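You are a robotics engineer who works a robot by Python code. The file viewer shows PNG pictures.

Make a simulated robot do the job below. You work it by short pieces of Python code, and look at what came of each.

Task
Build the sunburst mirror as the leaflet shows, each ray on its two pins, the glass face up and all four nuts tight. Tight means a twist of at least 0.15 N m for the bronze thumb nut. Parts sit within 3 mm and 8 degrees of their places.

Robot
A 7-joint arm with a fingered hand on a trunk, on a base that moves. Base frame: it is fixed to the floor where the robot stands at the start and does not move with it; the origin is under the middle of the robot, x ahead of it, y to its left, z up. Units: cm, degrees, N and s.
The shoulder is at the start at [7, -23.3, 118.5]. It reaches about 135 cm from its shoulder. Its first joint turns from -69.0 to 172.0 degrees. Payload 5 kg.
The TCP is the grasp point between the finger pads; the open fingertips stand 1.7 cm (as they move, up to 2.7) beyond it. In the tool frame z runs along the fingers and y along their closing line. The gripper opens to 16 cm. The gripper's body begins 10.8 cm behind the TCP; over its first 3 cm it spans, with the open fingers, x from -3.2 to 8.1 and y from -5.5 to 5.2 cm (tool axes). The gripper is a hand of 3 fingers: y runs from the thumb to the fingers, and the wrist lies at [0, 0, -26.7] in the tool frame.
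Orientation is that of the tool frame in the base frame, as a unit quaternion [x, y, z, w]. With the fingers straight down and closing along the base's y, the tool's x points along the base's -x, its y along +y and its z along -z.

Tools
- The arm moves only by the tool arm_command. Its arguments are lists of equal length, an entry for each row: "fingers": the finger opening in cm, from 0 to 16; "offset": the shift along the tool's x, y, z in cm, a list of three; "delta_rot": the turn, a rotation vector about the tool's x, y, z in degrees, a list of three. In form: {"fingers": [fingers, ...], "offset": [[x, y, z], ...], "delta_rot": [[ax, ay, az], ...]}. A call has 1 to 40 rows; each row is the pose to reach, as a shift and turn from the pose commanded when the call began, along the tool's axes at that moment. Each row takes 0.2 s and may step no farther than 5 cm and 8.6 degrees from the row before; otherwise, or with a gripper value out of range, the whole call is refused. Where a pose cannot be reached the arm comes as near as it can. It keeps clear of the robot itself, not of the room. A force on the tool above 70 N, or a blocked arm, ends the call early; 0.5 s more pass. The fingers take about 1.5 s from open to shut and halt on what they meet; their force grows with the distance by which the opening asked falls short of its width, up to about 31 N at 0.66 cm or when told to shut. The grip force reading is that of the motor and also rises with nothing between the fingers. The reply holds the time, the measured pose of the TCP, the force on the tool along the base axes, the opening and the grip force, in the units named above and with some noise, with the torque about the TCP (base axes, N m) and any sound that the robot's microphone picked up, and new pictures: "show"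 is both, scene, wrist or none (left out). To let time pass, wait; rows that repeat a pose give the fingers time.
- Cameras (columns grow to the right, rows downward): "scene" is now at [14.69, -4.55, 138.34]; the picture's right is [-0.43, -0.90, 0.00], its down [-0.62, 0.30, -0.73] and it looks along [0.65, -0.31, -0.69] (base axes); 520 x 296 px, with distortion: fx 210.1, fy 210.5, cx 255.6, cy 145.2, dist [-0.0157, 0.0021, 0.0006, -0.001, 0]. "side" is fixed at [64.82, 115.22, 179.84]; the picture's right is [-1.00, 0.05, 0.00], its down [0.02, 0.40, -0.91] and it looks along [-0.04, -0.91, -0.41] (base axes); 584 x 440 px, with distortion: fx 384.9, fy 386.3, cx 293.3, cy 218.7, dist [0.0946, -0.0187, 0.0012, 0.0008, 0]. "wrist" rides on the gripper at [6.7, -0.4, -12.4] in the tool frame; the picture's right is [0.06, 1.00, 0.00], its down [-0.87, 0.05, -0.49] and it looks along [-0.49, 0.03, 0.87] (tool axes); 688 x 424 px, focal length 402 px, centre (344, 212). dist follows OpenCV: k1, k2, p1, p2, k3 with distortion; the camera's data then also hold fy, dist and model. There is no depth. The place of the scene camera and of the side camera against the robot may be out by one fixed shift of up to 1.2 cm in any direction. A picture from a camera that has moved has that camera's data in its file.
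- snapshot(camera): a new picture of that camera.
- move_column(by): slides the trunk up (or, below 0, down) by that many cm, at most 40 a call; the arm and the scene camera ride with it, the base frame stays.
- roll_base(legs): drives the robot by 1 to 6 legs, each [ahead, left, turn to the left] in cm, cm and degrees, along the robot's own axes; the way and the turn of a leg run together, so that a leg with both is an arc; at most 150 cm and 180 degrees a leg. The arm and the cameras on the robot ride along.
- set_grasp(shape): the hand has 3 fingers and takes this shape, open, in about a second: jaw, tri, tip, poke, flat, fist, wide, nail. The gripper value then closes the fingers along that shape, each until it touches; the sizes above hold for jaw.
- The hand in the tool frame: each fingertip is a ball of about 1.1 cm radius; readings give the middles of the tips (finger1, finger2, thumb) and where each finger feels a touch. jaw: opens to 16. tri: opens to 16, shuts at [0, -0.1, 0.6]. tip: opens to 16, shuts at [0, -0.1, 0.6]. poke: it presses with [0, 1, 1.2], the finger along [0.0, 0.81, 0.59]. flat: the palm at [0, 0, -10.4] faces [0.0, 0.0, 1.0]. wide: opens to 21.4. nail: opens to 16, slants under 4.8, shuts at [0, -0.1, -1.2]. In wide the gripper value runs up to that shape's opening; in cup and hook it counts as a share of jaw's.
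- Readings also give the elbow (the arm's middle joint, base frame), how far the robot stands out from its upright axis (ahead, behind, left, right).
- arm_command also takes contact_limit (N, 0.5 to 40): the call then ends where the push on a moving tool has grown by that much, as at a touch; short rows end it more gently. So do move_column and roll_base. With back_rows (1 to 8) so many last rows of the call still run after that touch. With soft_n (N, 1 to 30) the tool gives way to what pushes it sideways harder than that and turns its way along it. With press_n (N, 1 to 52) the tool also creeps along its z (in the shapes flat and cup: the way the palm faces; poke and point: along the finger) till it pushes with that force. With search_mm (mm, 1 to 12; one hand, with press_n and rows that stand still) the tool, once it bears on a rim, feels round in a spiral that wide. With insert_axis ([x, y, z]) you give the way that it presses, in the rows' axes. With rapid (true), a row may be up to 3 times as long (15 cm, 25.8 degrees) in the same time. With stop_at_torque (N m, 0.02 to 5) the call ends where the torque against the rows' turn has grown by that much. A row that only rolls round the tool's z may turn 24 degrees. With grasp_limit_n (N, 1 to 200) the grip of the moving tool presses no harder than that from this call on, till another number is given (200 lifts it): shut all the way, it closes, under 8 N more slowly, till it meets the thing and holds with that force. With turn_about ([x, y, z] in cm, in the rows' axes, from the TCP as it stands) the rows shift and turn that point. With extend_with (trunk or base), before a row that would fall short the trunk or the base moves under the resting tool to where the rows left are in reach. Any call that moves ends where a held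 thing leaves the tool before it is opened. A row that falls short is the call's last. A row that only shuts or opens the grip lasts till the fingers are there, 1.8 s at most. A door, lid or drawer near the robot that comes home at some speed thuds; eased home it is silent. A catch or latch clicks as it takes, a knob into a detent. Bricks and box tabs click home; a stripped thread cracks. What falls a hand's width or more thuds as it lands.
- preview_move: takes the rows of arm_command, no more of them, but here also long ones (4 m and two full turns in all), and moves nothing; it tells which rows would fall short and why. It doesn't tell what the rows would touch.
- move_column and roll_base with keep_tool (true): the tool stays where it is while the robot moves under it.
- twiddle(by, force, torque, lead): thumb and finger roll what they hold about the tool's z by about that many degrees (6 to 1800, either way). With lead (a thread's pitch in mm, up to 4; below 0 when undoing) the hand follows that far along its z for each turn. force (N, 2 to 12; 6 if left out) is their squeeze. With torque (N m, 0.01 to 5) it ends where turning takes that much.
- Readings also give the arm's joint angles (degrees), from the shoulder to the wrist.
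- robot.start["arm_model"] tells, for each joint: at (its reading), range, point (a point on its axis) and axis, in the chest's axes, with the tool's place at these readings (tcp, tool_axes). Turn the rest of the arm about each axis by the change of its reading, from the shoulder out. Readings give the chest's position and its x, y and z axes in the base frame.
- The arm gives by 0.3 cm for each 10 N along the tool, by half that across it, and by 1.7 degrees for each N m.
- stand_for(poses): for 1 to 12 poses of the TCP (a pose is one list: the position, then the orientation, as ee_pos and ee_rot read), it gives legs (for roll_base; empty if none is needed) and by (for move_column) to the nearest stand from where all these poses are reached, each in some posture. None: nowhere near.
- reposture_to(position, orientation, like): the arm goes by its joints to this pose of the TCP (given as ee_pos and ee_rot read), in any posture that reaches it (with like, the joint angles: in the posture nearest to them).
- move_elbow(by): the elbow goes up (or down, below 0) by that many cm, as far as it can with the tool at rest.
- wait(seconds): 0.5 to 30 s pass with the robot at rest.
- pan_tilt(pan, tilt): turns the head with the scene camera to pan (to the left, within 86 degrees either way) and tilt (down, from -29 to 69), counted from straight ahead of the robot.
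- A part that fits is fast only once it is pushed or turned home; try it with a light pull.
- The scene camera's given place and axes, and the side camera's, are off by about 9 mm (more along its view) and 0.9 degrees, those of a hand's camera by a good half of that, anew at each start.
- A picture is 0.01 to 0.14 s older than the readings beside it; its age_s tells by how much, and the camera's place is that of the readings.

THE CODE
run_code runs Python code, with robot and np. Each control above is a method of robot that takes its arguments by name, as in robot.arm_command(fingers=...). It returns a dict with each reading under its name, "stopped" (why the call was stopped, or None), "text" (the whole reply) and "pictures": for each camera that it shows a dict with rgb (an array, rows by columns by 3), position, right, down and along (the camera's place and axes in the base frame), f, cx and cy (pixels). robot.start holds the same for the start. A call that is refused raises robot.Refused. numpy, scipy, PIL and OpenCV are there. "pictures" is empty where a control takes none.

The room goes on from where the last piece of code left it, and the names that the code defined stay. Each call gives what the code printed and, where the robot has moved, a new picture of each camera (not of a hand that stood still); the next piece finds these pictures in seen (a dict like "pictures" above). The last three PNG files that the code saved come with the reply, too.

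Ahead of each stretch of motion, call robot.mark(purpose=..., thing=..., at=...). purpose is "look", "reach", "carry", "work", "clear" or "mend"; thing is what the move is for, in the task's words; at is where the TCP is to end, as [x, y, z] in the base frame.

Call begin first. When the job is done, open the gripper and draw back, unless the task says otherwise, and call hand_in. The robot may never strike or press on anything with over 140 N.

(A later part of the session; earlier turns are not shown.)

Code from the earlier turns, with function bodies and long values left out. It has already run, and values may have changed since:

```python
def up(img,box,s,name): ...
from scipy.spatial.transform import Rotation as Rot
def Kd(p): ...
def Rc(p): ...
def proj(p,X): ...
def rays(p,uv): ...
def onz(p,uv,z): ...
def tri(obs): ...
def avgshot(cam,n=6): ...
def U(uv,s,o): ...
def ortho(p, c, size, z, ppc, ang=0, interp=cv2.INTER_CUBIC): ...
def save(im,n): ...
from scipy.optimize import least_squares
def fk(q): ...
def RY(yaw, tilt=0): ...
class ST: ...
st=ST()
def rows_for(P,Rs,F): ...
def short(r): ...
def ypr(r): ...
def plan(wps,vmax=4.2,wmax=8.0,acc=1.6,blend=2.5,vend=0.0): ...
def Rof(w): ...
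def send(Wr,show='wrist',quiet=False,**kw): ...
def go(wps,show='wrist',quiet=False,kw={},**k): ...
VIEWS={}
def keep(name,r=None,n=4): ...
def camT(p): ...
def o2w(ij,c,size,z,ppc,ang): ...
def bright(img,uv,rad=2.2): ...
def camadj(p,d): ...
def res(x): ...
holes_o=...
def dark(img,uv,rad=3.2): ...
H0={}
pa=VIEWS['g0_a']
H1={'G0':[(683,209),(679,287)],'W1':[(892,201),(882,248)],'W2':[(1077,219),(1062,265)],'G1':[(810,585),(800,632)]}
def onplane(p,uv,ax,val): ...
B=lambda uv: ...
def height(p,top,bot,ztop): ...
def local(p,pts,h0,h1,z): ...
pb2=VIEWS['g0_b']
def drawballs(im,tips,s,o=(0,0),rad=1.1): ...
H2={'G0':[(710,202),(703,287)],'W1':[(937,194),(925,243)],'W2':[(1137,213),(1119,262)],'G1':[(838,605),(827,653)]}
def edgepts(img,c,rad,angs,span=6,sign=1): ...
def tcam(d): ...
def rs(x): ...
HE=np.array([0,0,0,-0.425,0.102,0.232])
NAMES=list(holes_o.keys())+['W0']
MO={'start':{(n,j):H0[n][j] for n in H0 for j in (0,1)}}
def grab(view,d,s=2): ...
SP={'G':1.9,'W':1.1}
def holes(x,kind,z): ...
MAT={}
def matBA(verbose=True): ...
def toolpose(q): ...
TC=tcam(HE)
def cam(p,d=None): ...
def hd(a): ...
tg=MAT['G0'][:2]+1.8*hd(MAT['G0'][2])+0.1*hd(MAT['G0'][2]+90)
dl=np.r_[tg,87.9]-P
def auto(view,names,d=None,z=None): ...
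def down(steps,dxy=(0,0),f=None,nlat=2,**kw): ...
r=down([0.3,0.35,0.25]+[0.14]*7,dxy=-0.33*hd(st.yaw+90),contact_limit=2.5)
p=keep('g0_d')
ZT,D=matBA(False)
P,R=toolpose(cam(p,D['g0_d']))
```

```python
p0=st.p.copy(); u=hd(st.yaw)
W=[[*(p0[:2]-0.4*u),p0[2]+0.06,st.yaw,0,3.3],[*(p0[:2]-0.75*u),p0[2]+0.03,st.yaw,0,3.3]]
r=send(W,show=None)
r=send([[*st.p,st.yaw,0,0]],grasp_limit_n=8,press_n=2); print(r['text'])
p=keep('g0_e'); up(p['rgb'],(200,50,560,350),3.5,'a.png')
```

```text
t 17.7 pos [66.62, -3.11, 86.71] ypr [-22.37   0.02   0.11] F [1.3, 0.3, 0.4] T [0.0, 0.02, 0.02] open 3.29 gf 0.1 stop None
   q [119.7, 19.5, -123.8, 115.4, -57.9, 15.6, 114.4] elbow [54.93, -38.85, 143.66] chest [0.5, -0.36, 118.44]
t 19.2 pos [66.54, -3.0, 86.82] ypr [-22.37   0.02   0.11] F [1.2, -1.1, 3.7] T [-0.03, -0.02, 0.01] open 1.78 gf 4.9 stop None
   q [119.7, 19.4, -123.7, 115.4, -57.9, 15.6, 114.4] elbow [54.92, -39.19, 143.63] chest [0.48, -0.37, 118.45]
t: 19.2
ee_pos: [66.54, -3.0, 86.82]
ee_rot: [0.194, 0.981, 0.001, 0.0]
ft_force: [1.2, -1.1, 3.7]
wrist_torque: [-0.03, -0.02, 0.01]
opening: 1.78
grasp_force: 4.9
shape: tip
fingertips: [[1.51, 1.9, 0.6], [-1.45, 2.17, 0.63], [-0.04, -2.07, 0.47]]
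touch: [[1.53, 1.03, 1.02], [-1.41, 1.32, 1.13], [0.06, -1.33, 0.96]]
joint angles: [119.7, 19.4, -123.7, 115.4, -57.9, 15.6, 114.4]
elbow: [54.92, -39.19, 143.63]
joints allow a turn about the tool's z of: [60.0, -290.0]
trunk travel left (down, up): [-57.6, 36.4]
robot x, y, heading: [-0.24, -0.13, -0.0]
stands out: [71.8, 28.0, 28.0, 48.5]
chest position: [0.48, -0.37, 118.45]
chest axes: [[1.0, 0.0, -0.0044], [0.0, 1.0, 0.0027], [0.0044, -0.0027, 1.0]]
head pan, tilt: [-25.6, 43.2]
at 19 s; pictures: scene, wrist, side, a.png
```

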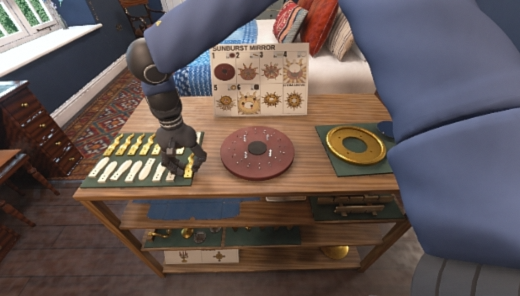

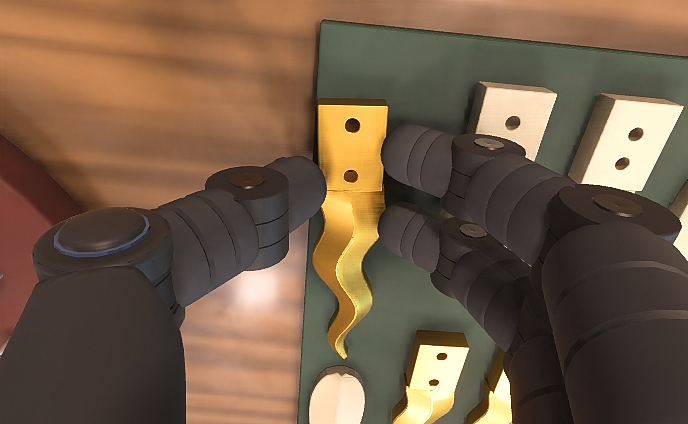

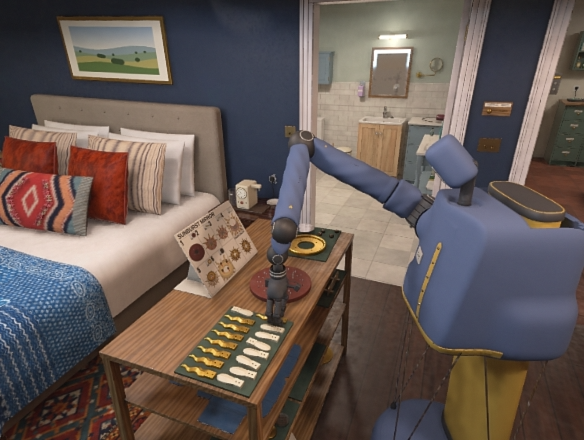

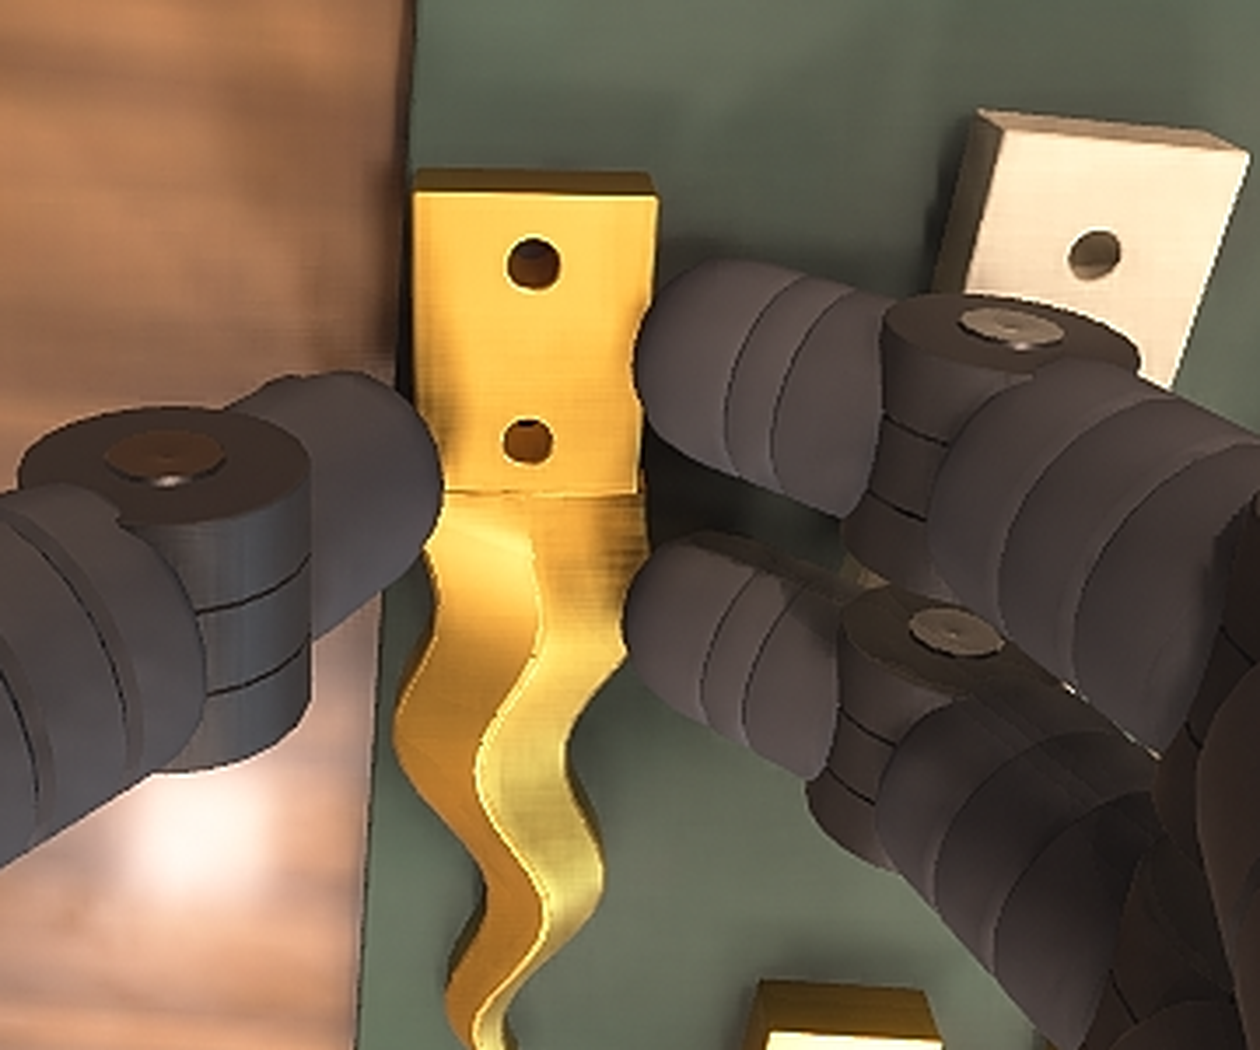

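```python
robot.mark(purpose='carry',thing='gold ray 1',at=[73.2,-23.0,88.6])
r=down([-0.4,-0.8,-1.2,-1.4,-1.0,-0.4]); print(r['text'])
p=keep('g0_f'); up(p['rgb'],(200,50,560,380),3.5,'a.png')
for v in('g0_e','g0_f'):
    print([dark(VIEWS[v]['rgb'],uv,9.5)[0] for uv in [(352,125),(351,176)]])
```

```text
t 20.3 pos [66.7, -2.93, 88.28] ypr [-22.37   0.02   0.11] F [0.4, 0.5, 0.0] T [-0.03, 0.0, 0.01] open 0.26 gf 0.1 stop stopped in row 4: the held thing left the tool; the commanded pose is now the measured one
   q [120.4, 19.9, -122.8, 115.3, -58.9, 16.8, 114.2] elbow [54.28, -39.42, 144.51] chest [0.55, -0.36, 118.45]
t: 20.3
ee_pos: [66.7, -2.93, 88.28]
ee_rot: [0.194, 0.981, 0.001, 0.0]
ft_force: [0.4, 0.5, 0.0]
wrist_torque: [-0.03, 0.0, 0.01]
opening: 0.26
grasp_force: 0.1
shape: tip
fingertips: [[1.55, 1.13, 0.6], [-1.47, 1.15, 0.62], [0.06, -1.37, 0.5]]
joint angles: [120.4, 19.9, -122.8, 115.3, -58.9, 16.8, 114.2]
elbow: [54.28, -39.42, 144.51]
joints allow a turn about the tool's z of: [60.0, -290.0]
trunk travel left (down, up): [-57.6, 36.4]
robot x, y, heading: [-0.24, -0.13, -0.0]
stands out: [71.7, 28.0, 28.0, 48.8]
chest position: [0.55, -0.36, 118.45]
chest axes: [[1.0, 0.0, -0.005], [0.0, 1.0, 0.0026], [0.005, -0.0026, 1.0]]
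head pan, tilt: [-25.6, 43.2]
stopped in row 4: the held thing left the tool; the commanded pose is now the measured one
[array([352.089, 125.051]), array([350.492, 175.821])]
[array([357.067, 130.577]), array([340.762, 181.872])]
at 20 s; pictures: scene, wrist, side, a.png
```

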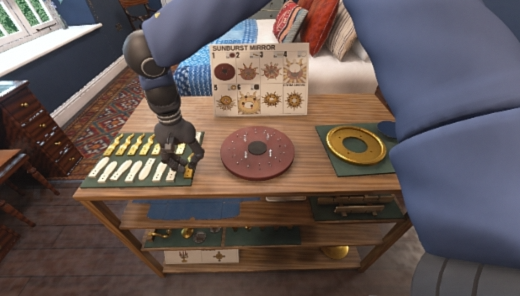

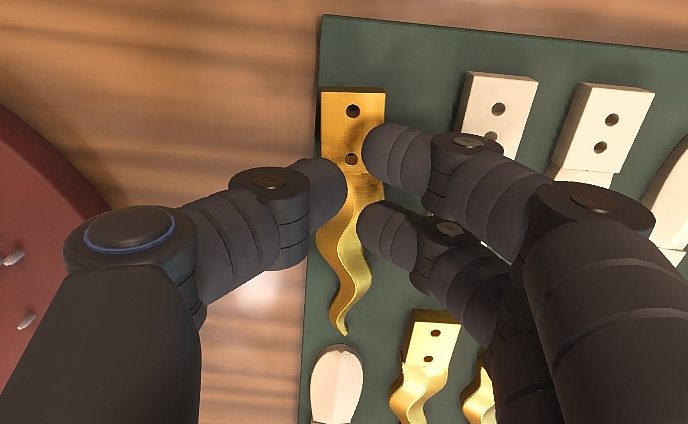

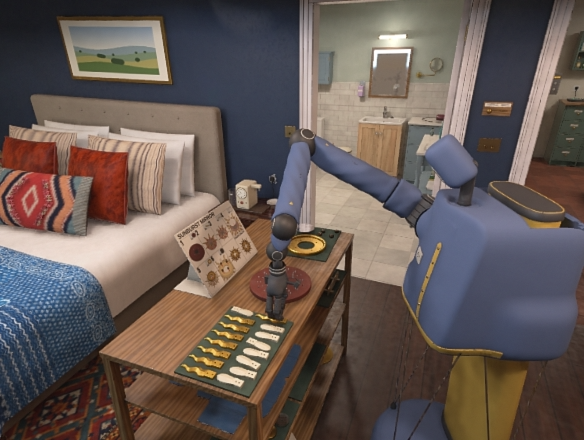

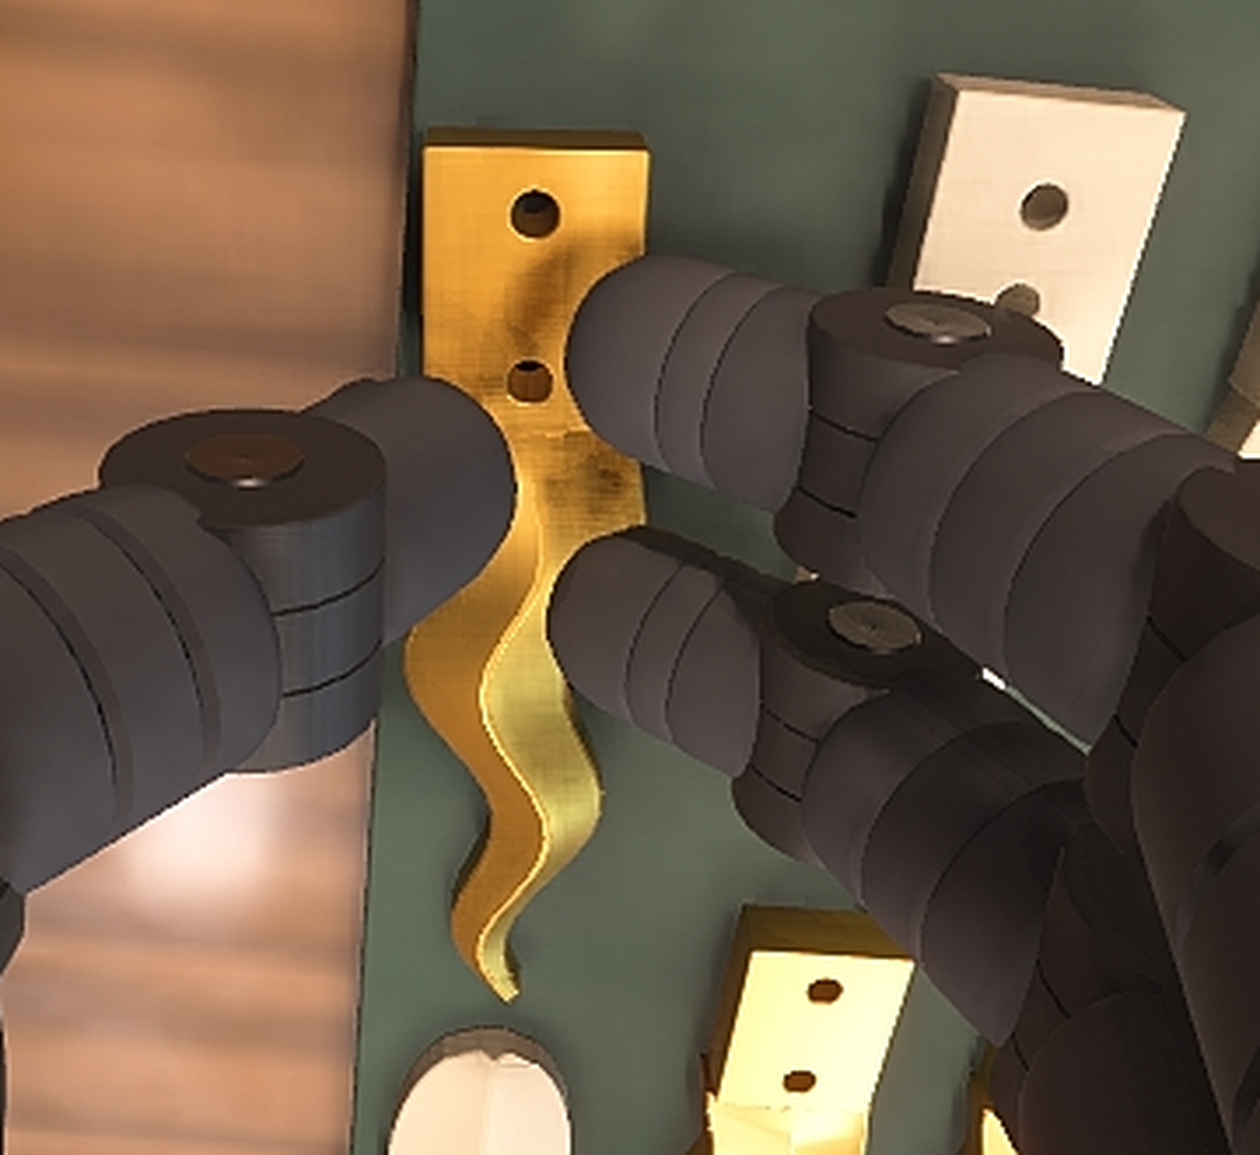

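```python
for v in('g0_e','g0_f'):
    MO[v]=auto(VIEWS[v],['W1','W2','G1','G2','W0']); 
    if v=='g0_f': MO[v].pop(('W1',1),None)
    print(v,MO[v])
ZT,D=matBA()
for v in('g0_d','g0_e','g0_f'):
    q=cam(VIEWS[v],D[v]); P,R=toolpose(q); print(v,P,VIEWS[v]['ee_pos'])
he=[dark(VIEWS['g0_e']['rgb'],uv,9.5)[0] for uv in [(352,125),(351,176)]]
hf=[dark(VIEWS['g0_f']['rgb'],uv,8.5)[0] for uv in [(353,111),(351,159)]]
for v,h in(('g0_e',he),('g0_f',hf)):
    q=cam(VIEWS[v],D[v]); P,R=toolpose(q); X=onz(q,h,ZT); print(v,X,np.linalg.norm(X[1]-X[0]),R.inv().apply(X-P))
# slope of the end links in the pictures so far
for v,caps in (('g0_a',[(550,159),(519,250),(163,180)]),('g0_d',[(514,146),(489,233),(226,180)]),('g0_e',[(489,143),(473,230),(247,180)])):
    tips=VIEWS[v]['r']['fingertips']
    for uv,x,t in zip(caps,(2.75,-0.25,1.3),tips):
        k=onplane(TC,uv,0,x)[0]; d=np.array(t)-k; print(v,k,t,'len',np.hypot(d[1],d[2]).round(2),'slope',np.degrees(np.arctan2(d[2],abs(d[1]))).round(1))
```

```text
g0_e {('W1', 0): array([512.303, 122.43 ]), ('W2', 0): array([635.337, 133.956]), ('W2', 1): array([621.731, 163.239]), ('G1', 0): array([441.438, 356.034]), ('G1', 1): array([433.497, 382.257])}
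g0_f {('W1', 0): array([497.945, 108.778]), ('W2', 0): array([611.515, 119.446]), ('W2', 1): array([599.939, 146.998]), ('G1', 0): array([435.146, 332.744]), ('G1', 1): array([427.913, 358.497])}
z 85.63717203780332 rms 0.05667764094434057
start [ 0.06   0.175  0.031 -0.131  0.023  0.164]
g0_a [-0.041  0.156 -0.025  0.071  0.077  0.02 ]
g0_b [ 0.064  0.093 -0.036 -0.028  0.045  0.   ]
g0_c [ 0.035  0.178 -0.064  0.016 -0.052 -0.053]
g0_d [ 0.153  0.135 -0.036  0.032  0.02   0.022]
g0_e [ 0.12   0.176  0.013  0.045 -0.021 -0.039]
g0_f [ 0.159  0.161 -0.021 -0.013 -0.094 -0.101]
g0_d [67.262 -3.221 86.643] [67.26 -3.27 86.64]
g0_e [66.548 -2.993 86.759] [66.54 -3.   86.82]
g0_f [66.651 -2.992 88.157] [66.7  -2.93 88.28]
g0_e [[64.384 -2.391 85.637]
 [66.172 -3.04  85.637]] 1.9020647002613558 [[ 2.225 -0.269  1.13 ]
 [ 0.325 -0.189  1.123]]
g0_f [[64.398 -2.309 85.637]
 [66.167 -2.96  85.637]] 1.8858950657431701 [[ 2.334 -0.236  2.528]
 [ 0.449 -0.164  2.521]]
g0_a [ 2.75   4.842 -2.474] [1.57, 2.92, -1.27] len 2.27 slope 32.1
g0_a [-0.25   4.912 -2.334] [-1.48, 2.93, -1.17] len 2.3 slope 30.4
g0_a [ 1.3   -5.589 -2.072] [0.05, -3.22, -1.39] len 2.47 slope 16.1
g0_d [ 2.75   4.209 -1.601] [1.45, 2.67, 0.6] len 2.69 slope 55.0
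g0_d [-0.25   4.278 -1.438] [-1.56, 2.71, 0.65] len 2.61 slope 53.1
g0_d [ 1.3   -3.89  -1.842] [-0.05, -2.89, 0.45] len 2.5 slope 66.4
g0_e [ 2.75   3.537 -1.472] [1.51, 1.9, 0.6] len 2.64 slope 51.7
g0_e [-0.25   3.795 -1.305] [-1.45, 2.17, 0.63] len 2.53 slope 50.0
g0_e [ 1.3   -3.306 -1.763] [-0.04, -2.07, 0.47] len 2.55 slope 61.0
at 20 s; pictures: none, as the robot has not moved
```

```python
q=cam(VIEWS['g0_f'],D['g0_f']); X=onz(q,hf,ZT); d=X[1]-X[0]
G0=np.array([*X.mean(0)[:2],np.degrees(np.arctan2(d[1],d[0]))]); print(G0)
tg=G0[:2]+1.9*hd(G0[2])+0.05*hd(G0[2]+90)
robot.mark(purpose='mend',thing='gold ray 1',at=[*map(float,tg),84.8])
r=go([(*tg,89.6,G0[2],0,1.5)],show=None)
r=robot.set_grasp(shape='nail'); st.f=16.
W=[[*tg,89.6,G0[2],0,3.4]]+[[*tg,z,G0[2],0,3.4] for z in (89.3,88.6,87.7,86.9,86.5,86.4)]
r=send(W); print(r['text'])
p=keep('g0_g'); up(p['rgb'],(120,30,620,380),2.8,'a.png')
def toolview(p,h,zt):
    return onplane(TC,h,2,zt)
for uv,x,t in zip([(550,159),(519,250),(163,180)],(2.75,-0.25,1.3),r['fingertips']): print(t)
sc=avgshot('scene');up(sc['rgb'],(140,110,230,200),9,'c.png')
```

```text
[ 65.282  -2.635 -20.213]
t 21.2 pos [66.98, -3.29, 89.41] ypr [-20.62   0.06   0.34] F [-0.6, -0.1, -0.2] T [-0.03, -0.01, 0.0] open 1.42 gf 0.0 stop None
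   q [121.4, 20.4, -122.5, 115.1, -59.3, 18.0, 111.7] elbow [54.13, -39.72, 144.64] chest [0.49, -0.37, 118.44]
t 26.4 pos [67.15, -3.24, 86.42] ypr [-20.62   0.06   0.34] F [-0.5, -0.3, 0.6] T [-0.04, -0.01, -0.01] open 3.48 gf 0.1 stop None
   q [119.2, 19.7, -123.9, 114.8, -58.0, 15.5, 111.8] elbow [54.99, -39.28, 143.01] chest [0.5, -0.37, 118.47]
t: 26.4
ee_pos: [67.15, -3.24, 86.42]
ee_rot: [0.179, 0.984, 0.003, 0.0]
ft_force: [-0.5, -0.3, 0.6]
wrist_torque: [-0.04, -0.01, -0.01]
opening: 3.48
grasp_force: 0.1
shape: nail
fingertips: [[1.5, 2.73, -1.23], [-1.5, 2.7, -1.21], [0.03, -2.92, -1.31]]
joint angles: [119.2, 19.7, -123.9, 114.8, -58.0, 15.5, 111.8]
elbow: [54.99, -39.28, 143.01]
joints allow a turn about the tool's z of: [60.0, -290.0]
trunk travel left (down, up): [-57.6, 36.4]
robot x, y, heading: [-0.24, -0.13, -0.0]
stands out: [72.8, 28.0, 28.0, 48.7]
chest position: [0.5, -0.37, 118.47]
chest axes: [[1.0, 0.0, -0.0046], [0.0, 1.0, 0.0027], [0.0046, -0.0027, 1.0]]
head pan, tilt: [-25.6, 43.2]
[1.5, 2.73, -1.23]
[-1.5, 2.7, -1.21]
[0.03, -2.92, -1.31]
at 26 s; pictures: scene, wrist, side, a.png, c.png
```

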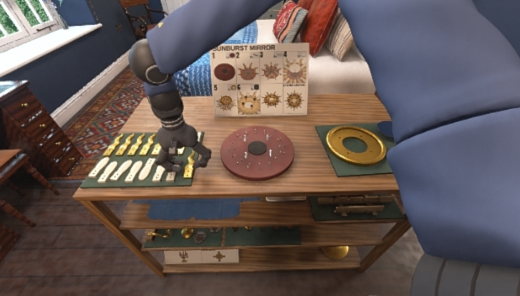

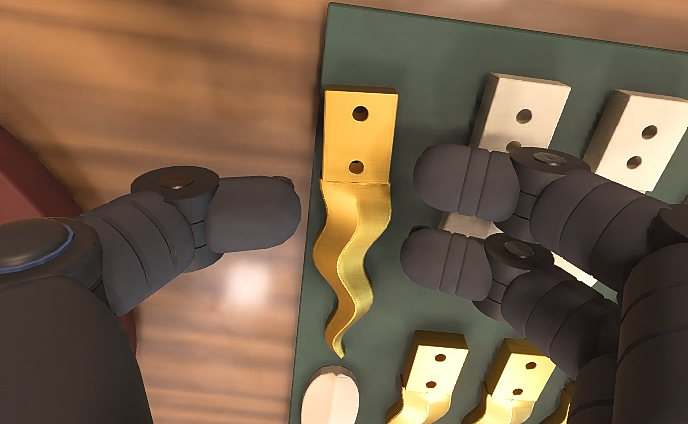

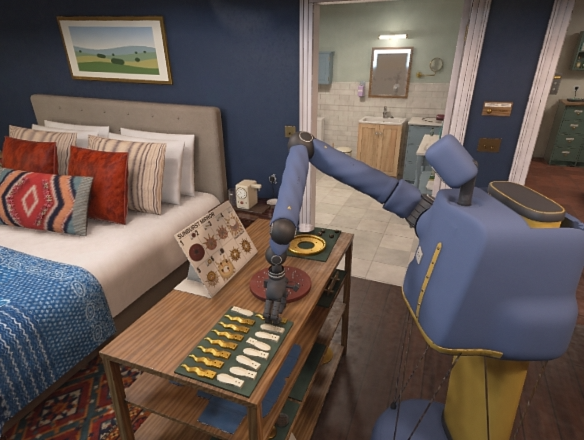

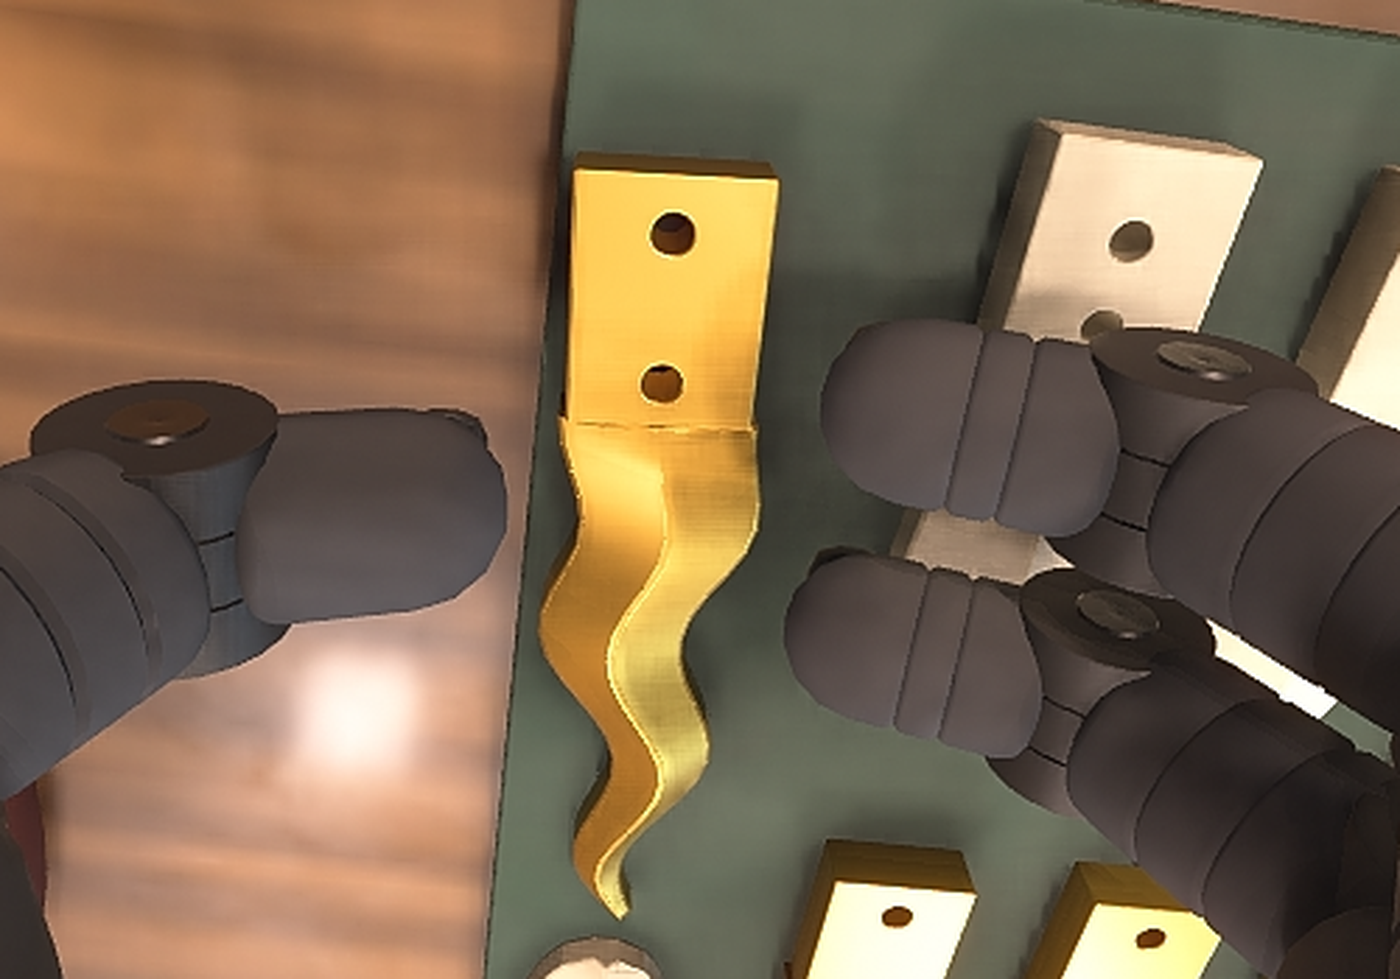

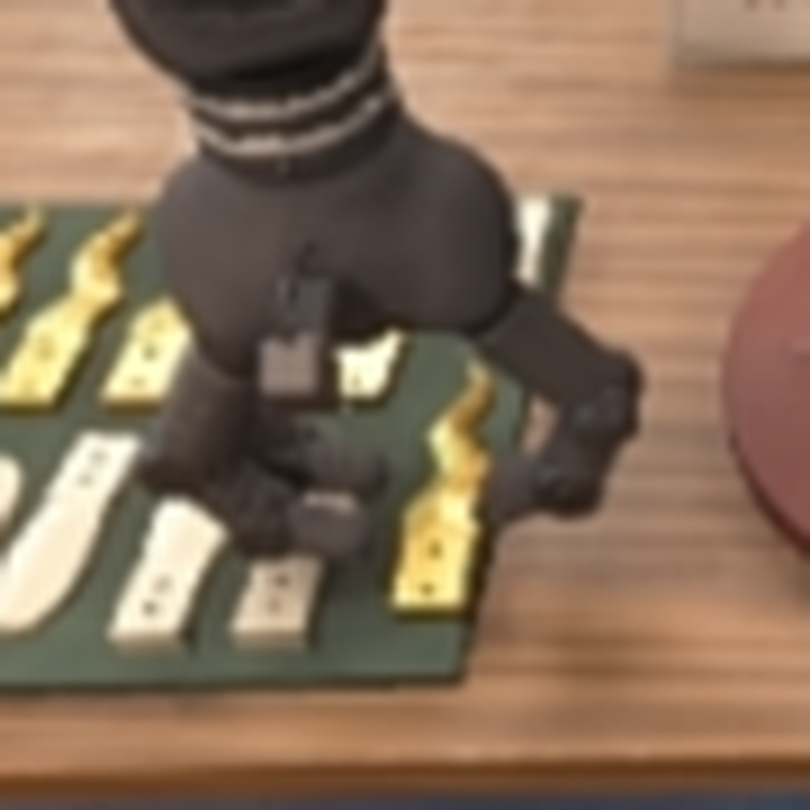

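```python
pg=VIEWS['g0_g']; MO['g0_g']=auto(pg,['W1','W2','G1','G2']); MO['g0_g'].pop(('W1',1),None); ZT,D=matBA(False)
q=cam(pg,D['g0_g']); P,R=toolpose(q); print(P,ZT)
h=[dark(pg['rgb'],uv,9.5)[0] for uv in [(360,113),(356,167)]]
print('G0',R.inv().apply(onz(q,h,ZT)-P),'W1',R.inv().apply(holes(MAT['W1'],'W',ZT)-P))
print('W1 edge',R.inv().apply(onz(q,[(439,228),(444,213)],84.8)-P),'mat edge',R.inv().apply(onz(q,[(314,170)],84.8)-P))
r=down([0.3,0.35,0.3]+[0.14]*8,dxy=-0.33*hd(st.yaw+90),contact_limit=2.5)
print(r['text'])
p=keep('g0_h'); up(p['rgb'],(120,30,620,380),2.8,'a.png')
```

```text
[67.017 -3.232 86.363] 85.64036476689284
G0 [[ 2.758 -0.056  0.738]
 [ 0.859 -0.038  0.727]] W1 [[3.006 5.348 0.757]
 [1.909 5.273 0.75 ]]
W1 edge [[-1.961  3.592  1.563]
 [-1.256  3.666  1.567]] mat edge [[ 0.281 -1.553  1.559]]
t 28.6 pos [66.98, -3.76, 85.07] ypr [-20.62   0.06   0.34] F [0.7, -0.3, 1.0] T [0.05, -0.02, -0.01] open 3.48 gf 0.1 stop stopped in row 8: the force on the tool changed by as much as was asked; the commanded pose now lies on the row's line, as far along as the tool got
   q [118.1, 20.1, -124.2, 114.9, -57.7, 14.1, 111.5] elbow [55.49, -39.59, 142.09] chest [0.5, -0.37, 118.46]
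t: 28.6
ee_pos: [66.98, -3.76, 85.07]
ee_rot: [0.179, 0.984, 0.003, 0.0]
ft_force: [0.7, -0.3, 1.0]
wrist_torque: [0.05, -0.02, -0.01]
opening: 3.48
grasp_force: 0.1
shape: nail
fingertips: [[1.5, 2.73, -1.23], [-1.5, 2.7, -1.21], [0.03, -2.92, -1.31]]
touch: [-, [-1.54, 5.59, -1.0], -]
joint angles: [118.1, 20.1, -124.2, 114.9, -57.7, 14.1, 111.5]
elbow: [55.49, -39.59, 142.09]
joints allow a turn about the tool's z of: [60.0, -290.0]
trunk travel left (down, up): [-57.6, 36.4]
robot x, y, heading: [-0.24, -0.13, -0.0]
stands out: [72.7, 28.0, 28.0, 49.1]
chest position: [0.5, -0.37, 118.46]
chest axes: [[1.0, 0.0, -0.0046], [0.0, 1.0, 0.0027], [0.0046, -0.0027, 1.0]]
head pan, tilt: [-25.6, 43.2]
stopped in row 8: the force on the tool changed by as much as was asked; the commanded pose now lies on the row's line, as far along as the tool got
at 29 s; pictures: scene, wrist, side, a.png
```

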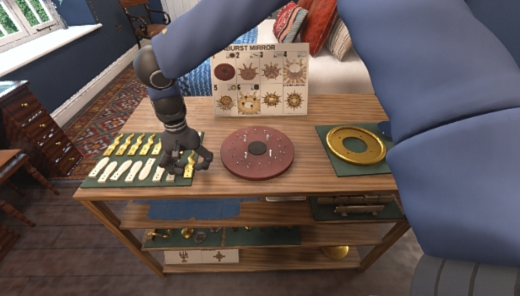

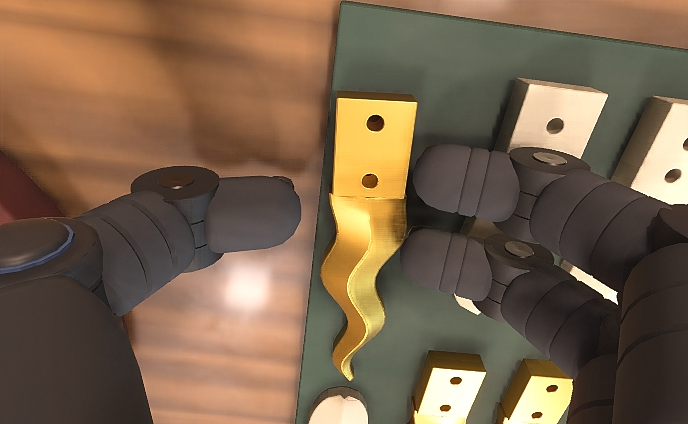

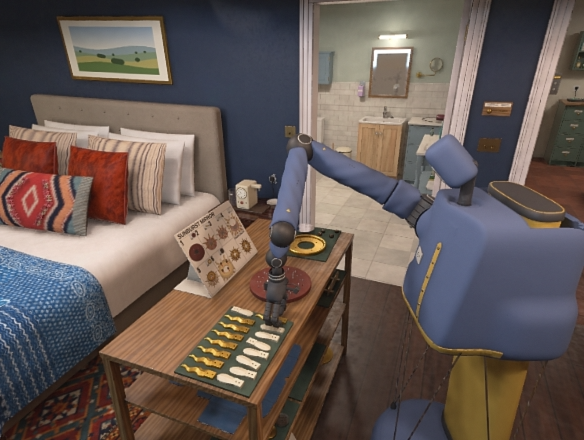

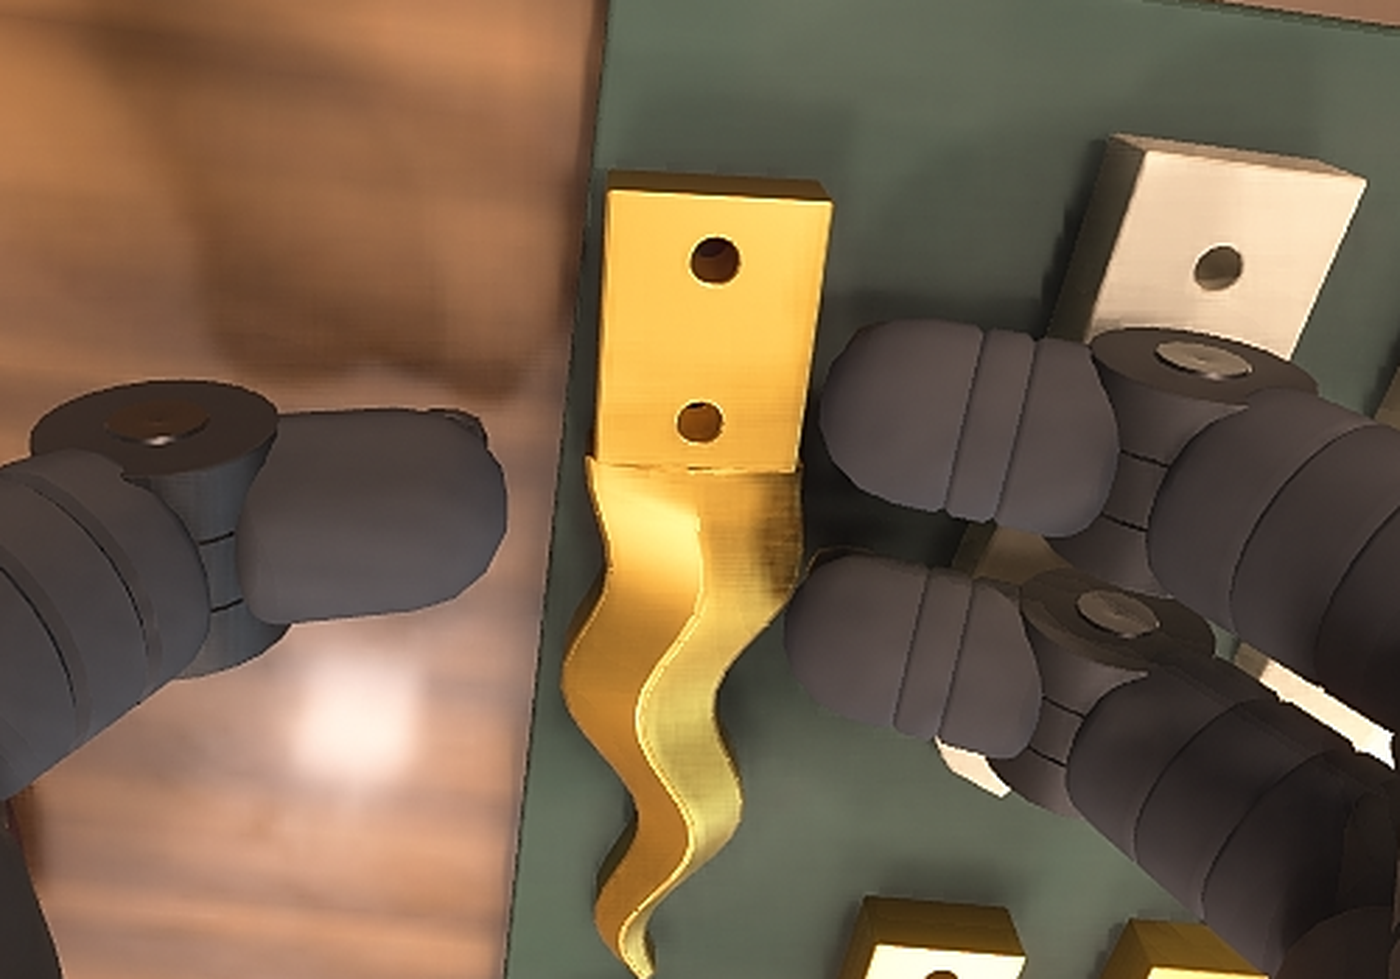

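```python
p0=st.p.copy(); v=hd(st.yaw+90)
W=[[*(p0[:2]-0.25*v),p0[2]+0.08,st.yaw,0,3.1],[*(p0[:2]-0.55*v),p0[2]+0.03,st.yaw,0,2.9],[*(p0[:2]-0.6*v),p0[2]-0.1,st.yaw,0,2.9]]
r=send(W,show=None); print(r['fingertips'],r.get('touch'))
r=send([[*st.p,st.yaw,0,2.9]]*3,press_n=3); print(r['text'])
p=keep('g0_i'); up(p['rgb'],(120,30,620,380),2.8,'a.png')
```

```text
t 29.5 pos [66.8, -4.16, 84.96] ypr [-19.92   0.19  -0.27] F [0.3, -0.4, 0.1] T [0.03, -0.02, 0.01] open 2.91 gf 0.1 stop None
   q [118.3, 20.2, -124.5, 115.5, -58.1, 13.8, 111.2] elbow [55.31, -39.66, 142.28] chest [0.51, -0.36, 118.47]
[[1.48, 2.54, -1.16], [-1.55, 2.47, -1.2], [-0.03, -2.52, -1.38]] None
t 30.3 pos [66.54, -4.27, 84.86] ypr [-19.92   0.23  -0.04] F [-0.1, 0.1, 3.4] T [0.14, -0.05, 0.05] open 2.91 gf 0.1 stop None
   q [118.2, 20.4, -124.5, 115.6, -58.0, 13.6, 111.1] elbow [55.48, -40.01, 142.05] chest [0.48, -0.37, 118.47]
t: 30.3
ee_pos: [66.54, -4.27, 84.86]
ee_rot: [0.173, 0.985, 0.0, 0.002]
ft_force: [-0.1, 0.1, 3.4]
mean force: [0.0, 0.25, 1.82]
wrist_torque: [0.14, -0.05, 0.05]
opening: 2.91
grasp_force: 0.1
shape: nail
fingertips: [[1.48, 2.54, -1.16], [-1.55, 2.47, -1.2], [-0.06, -2.64, -1.28]]
touch: [[1.47, 5.15, -0.85], -, -]
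joint angles: [118.2, 20.4, -124.5, 115.6, -58.0, 13.6, 111.1]
elbow: [55.48, -40.01, 142.05]
joints allow a turn about the tool's z of: [60.0, -290.0]
trunk travel left (down, up): [-57.6, 36.4]
robot x, y, heading: [-0.24, -0.13, -0.0]
stands out: [72.2, 28.0, 28.0, 49.4]
chest position: [0.48, -0.37, 118.47]
chest axes: [[1.0, 0.0, -0.0043], [0.0, 1.0, 0.0027], [0.0043, -0.0027, 1.0]]
head pan, tilt: [-25.6, 43.2]
at 30 s; pictures: scene, wrist, side, a.png
```

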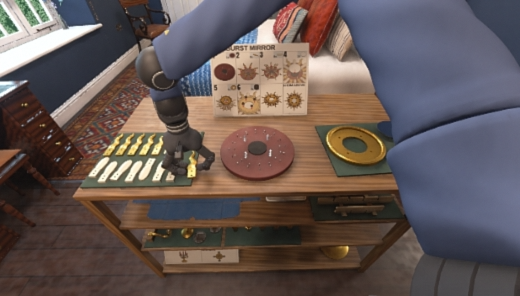

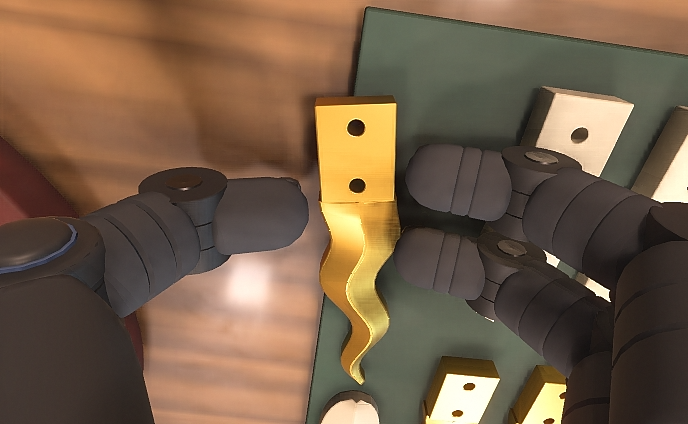

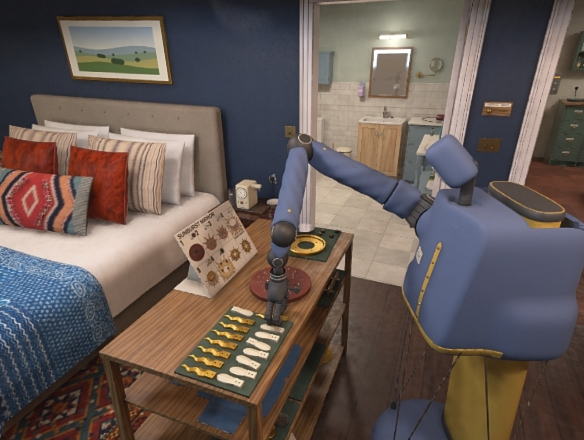

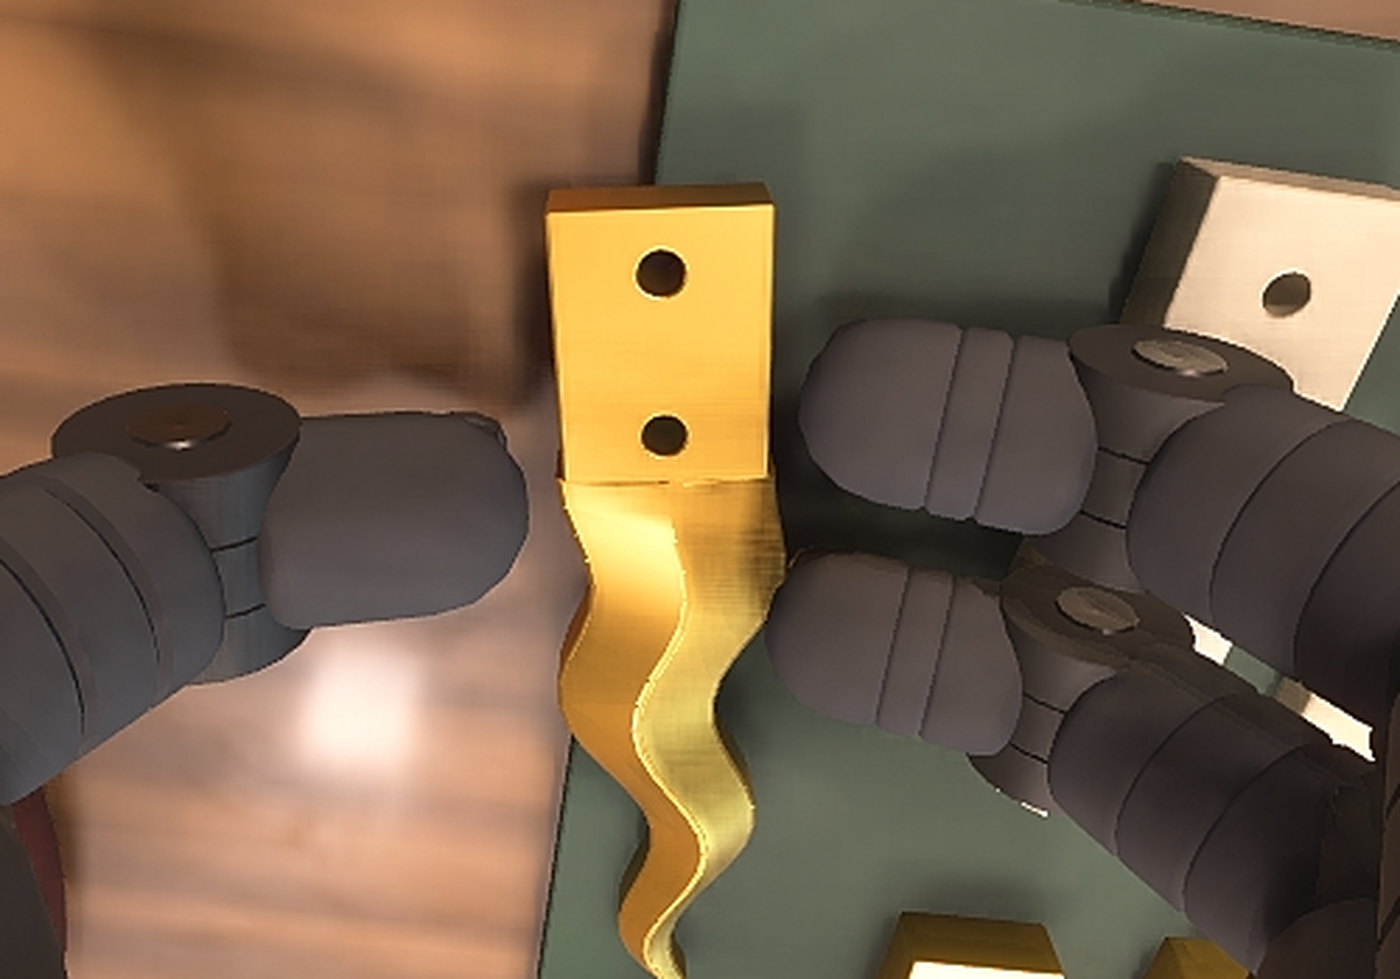

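```python
r=send([[*st.p,st.yaw,0,0]],grasp_limit_n=5,press_n=3); print(r['fingertips'],r.get('touch'))
p=keep('g0_j'); up(p['rgb'],(120,30,620,380),2.8,'a.png')
robot.mark(purpose='carry',thing='gold ray 1',at=[73.2,-23.0,86.6])
r=down([-0.4,-0.8,-0.8,-0.8,-0.8,-0.6]); print(r['text'])
p=keep('g0_k'); up(p['rgb'],(120,30,620,380),2.8,'b.png')
```

```text
t 31.2 pos [66.72, -4.33, 84.82] ypr [-19.92   0.19  -0.27] F [-0.7, 0.1, 0.3] T [-0.01, 0.0, 0.01] open 2.17 gf 4.5 stop None
   q [118.2, 20.2, -124.5, 115.5, -58.1, 13.6, 111.2] elbow [55.27, -39.92, 142.04] chest [0.51, -0.36, 118.46]
[[1.52, 1.7, -1.15], [-1.54, 2.15, -1.21], [0.1, -2.5, -1.28]] [[1.5, 0.84, -1.07], None, [0.08, -1.62, -0.78]]
t 32.9 pos [66.6, -4.13, 89.09] ypr [-19.92   0.19  -0.27] F [0.2, -0.1, 0.4] T [0.01, -0.01, 0.0] open 1.85 gf 4.7 stop None
   q [121.2, 20.7, -123.1, 115.9, -59.4, 17.0, 111.3] elbow [53.91, -40.09, 144.87] chest [0.49, -0.36, 118.48]
t: 32.9
ee_pos: [66.6, -4.13, 89.09]
ee_rot: [0.173, 0.985, -0.002, 0.002]
ft_force: [0.2, -0.1, 0.4]
wrist_torque: [0.01, -0.01, 0.0]
opening: 1.85
grasp_force: 4.7
shape: nail
fingertips: [[1.52, 1.7, -1.15], [-1.44, 1.98, -1.22], [-0.05, -2.34, -1.26]]
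touch: [[1.27, 0.85, -0.81], [-1.15, 1.38, -0.39], [0.03, -1.55, -0.34]]
joint angles: [121.2, 20.7, -123.1, 115.9, -59.4, 17.0, 111.3]
elbow: [53.91, -40.09, 144.87]
joints allow a turn about the tool's z of: [60.0, -290.0]
trunk travel left (down, up): [-57.6, 36.4]
robot x, y, heading: [-0.24, -0.13, -0.0]
stands out: [72.2, 28.0, 28.0, 49.7]
chest position: [0.49, -0.36, 118.48]
chest axes: [[1.0, 0.0, -0.0045], [0.0, 1.0, 0.0026], [0.0045, -0.0026, 1.0]]
head pan, tilt: [-25.6, 43.2]
at 33 s; pictures: scene, wrist, side, a.png, b.png
```

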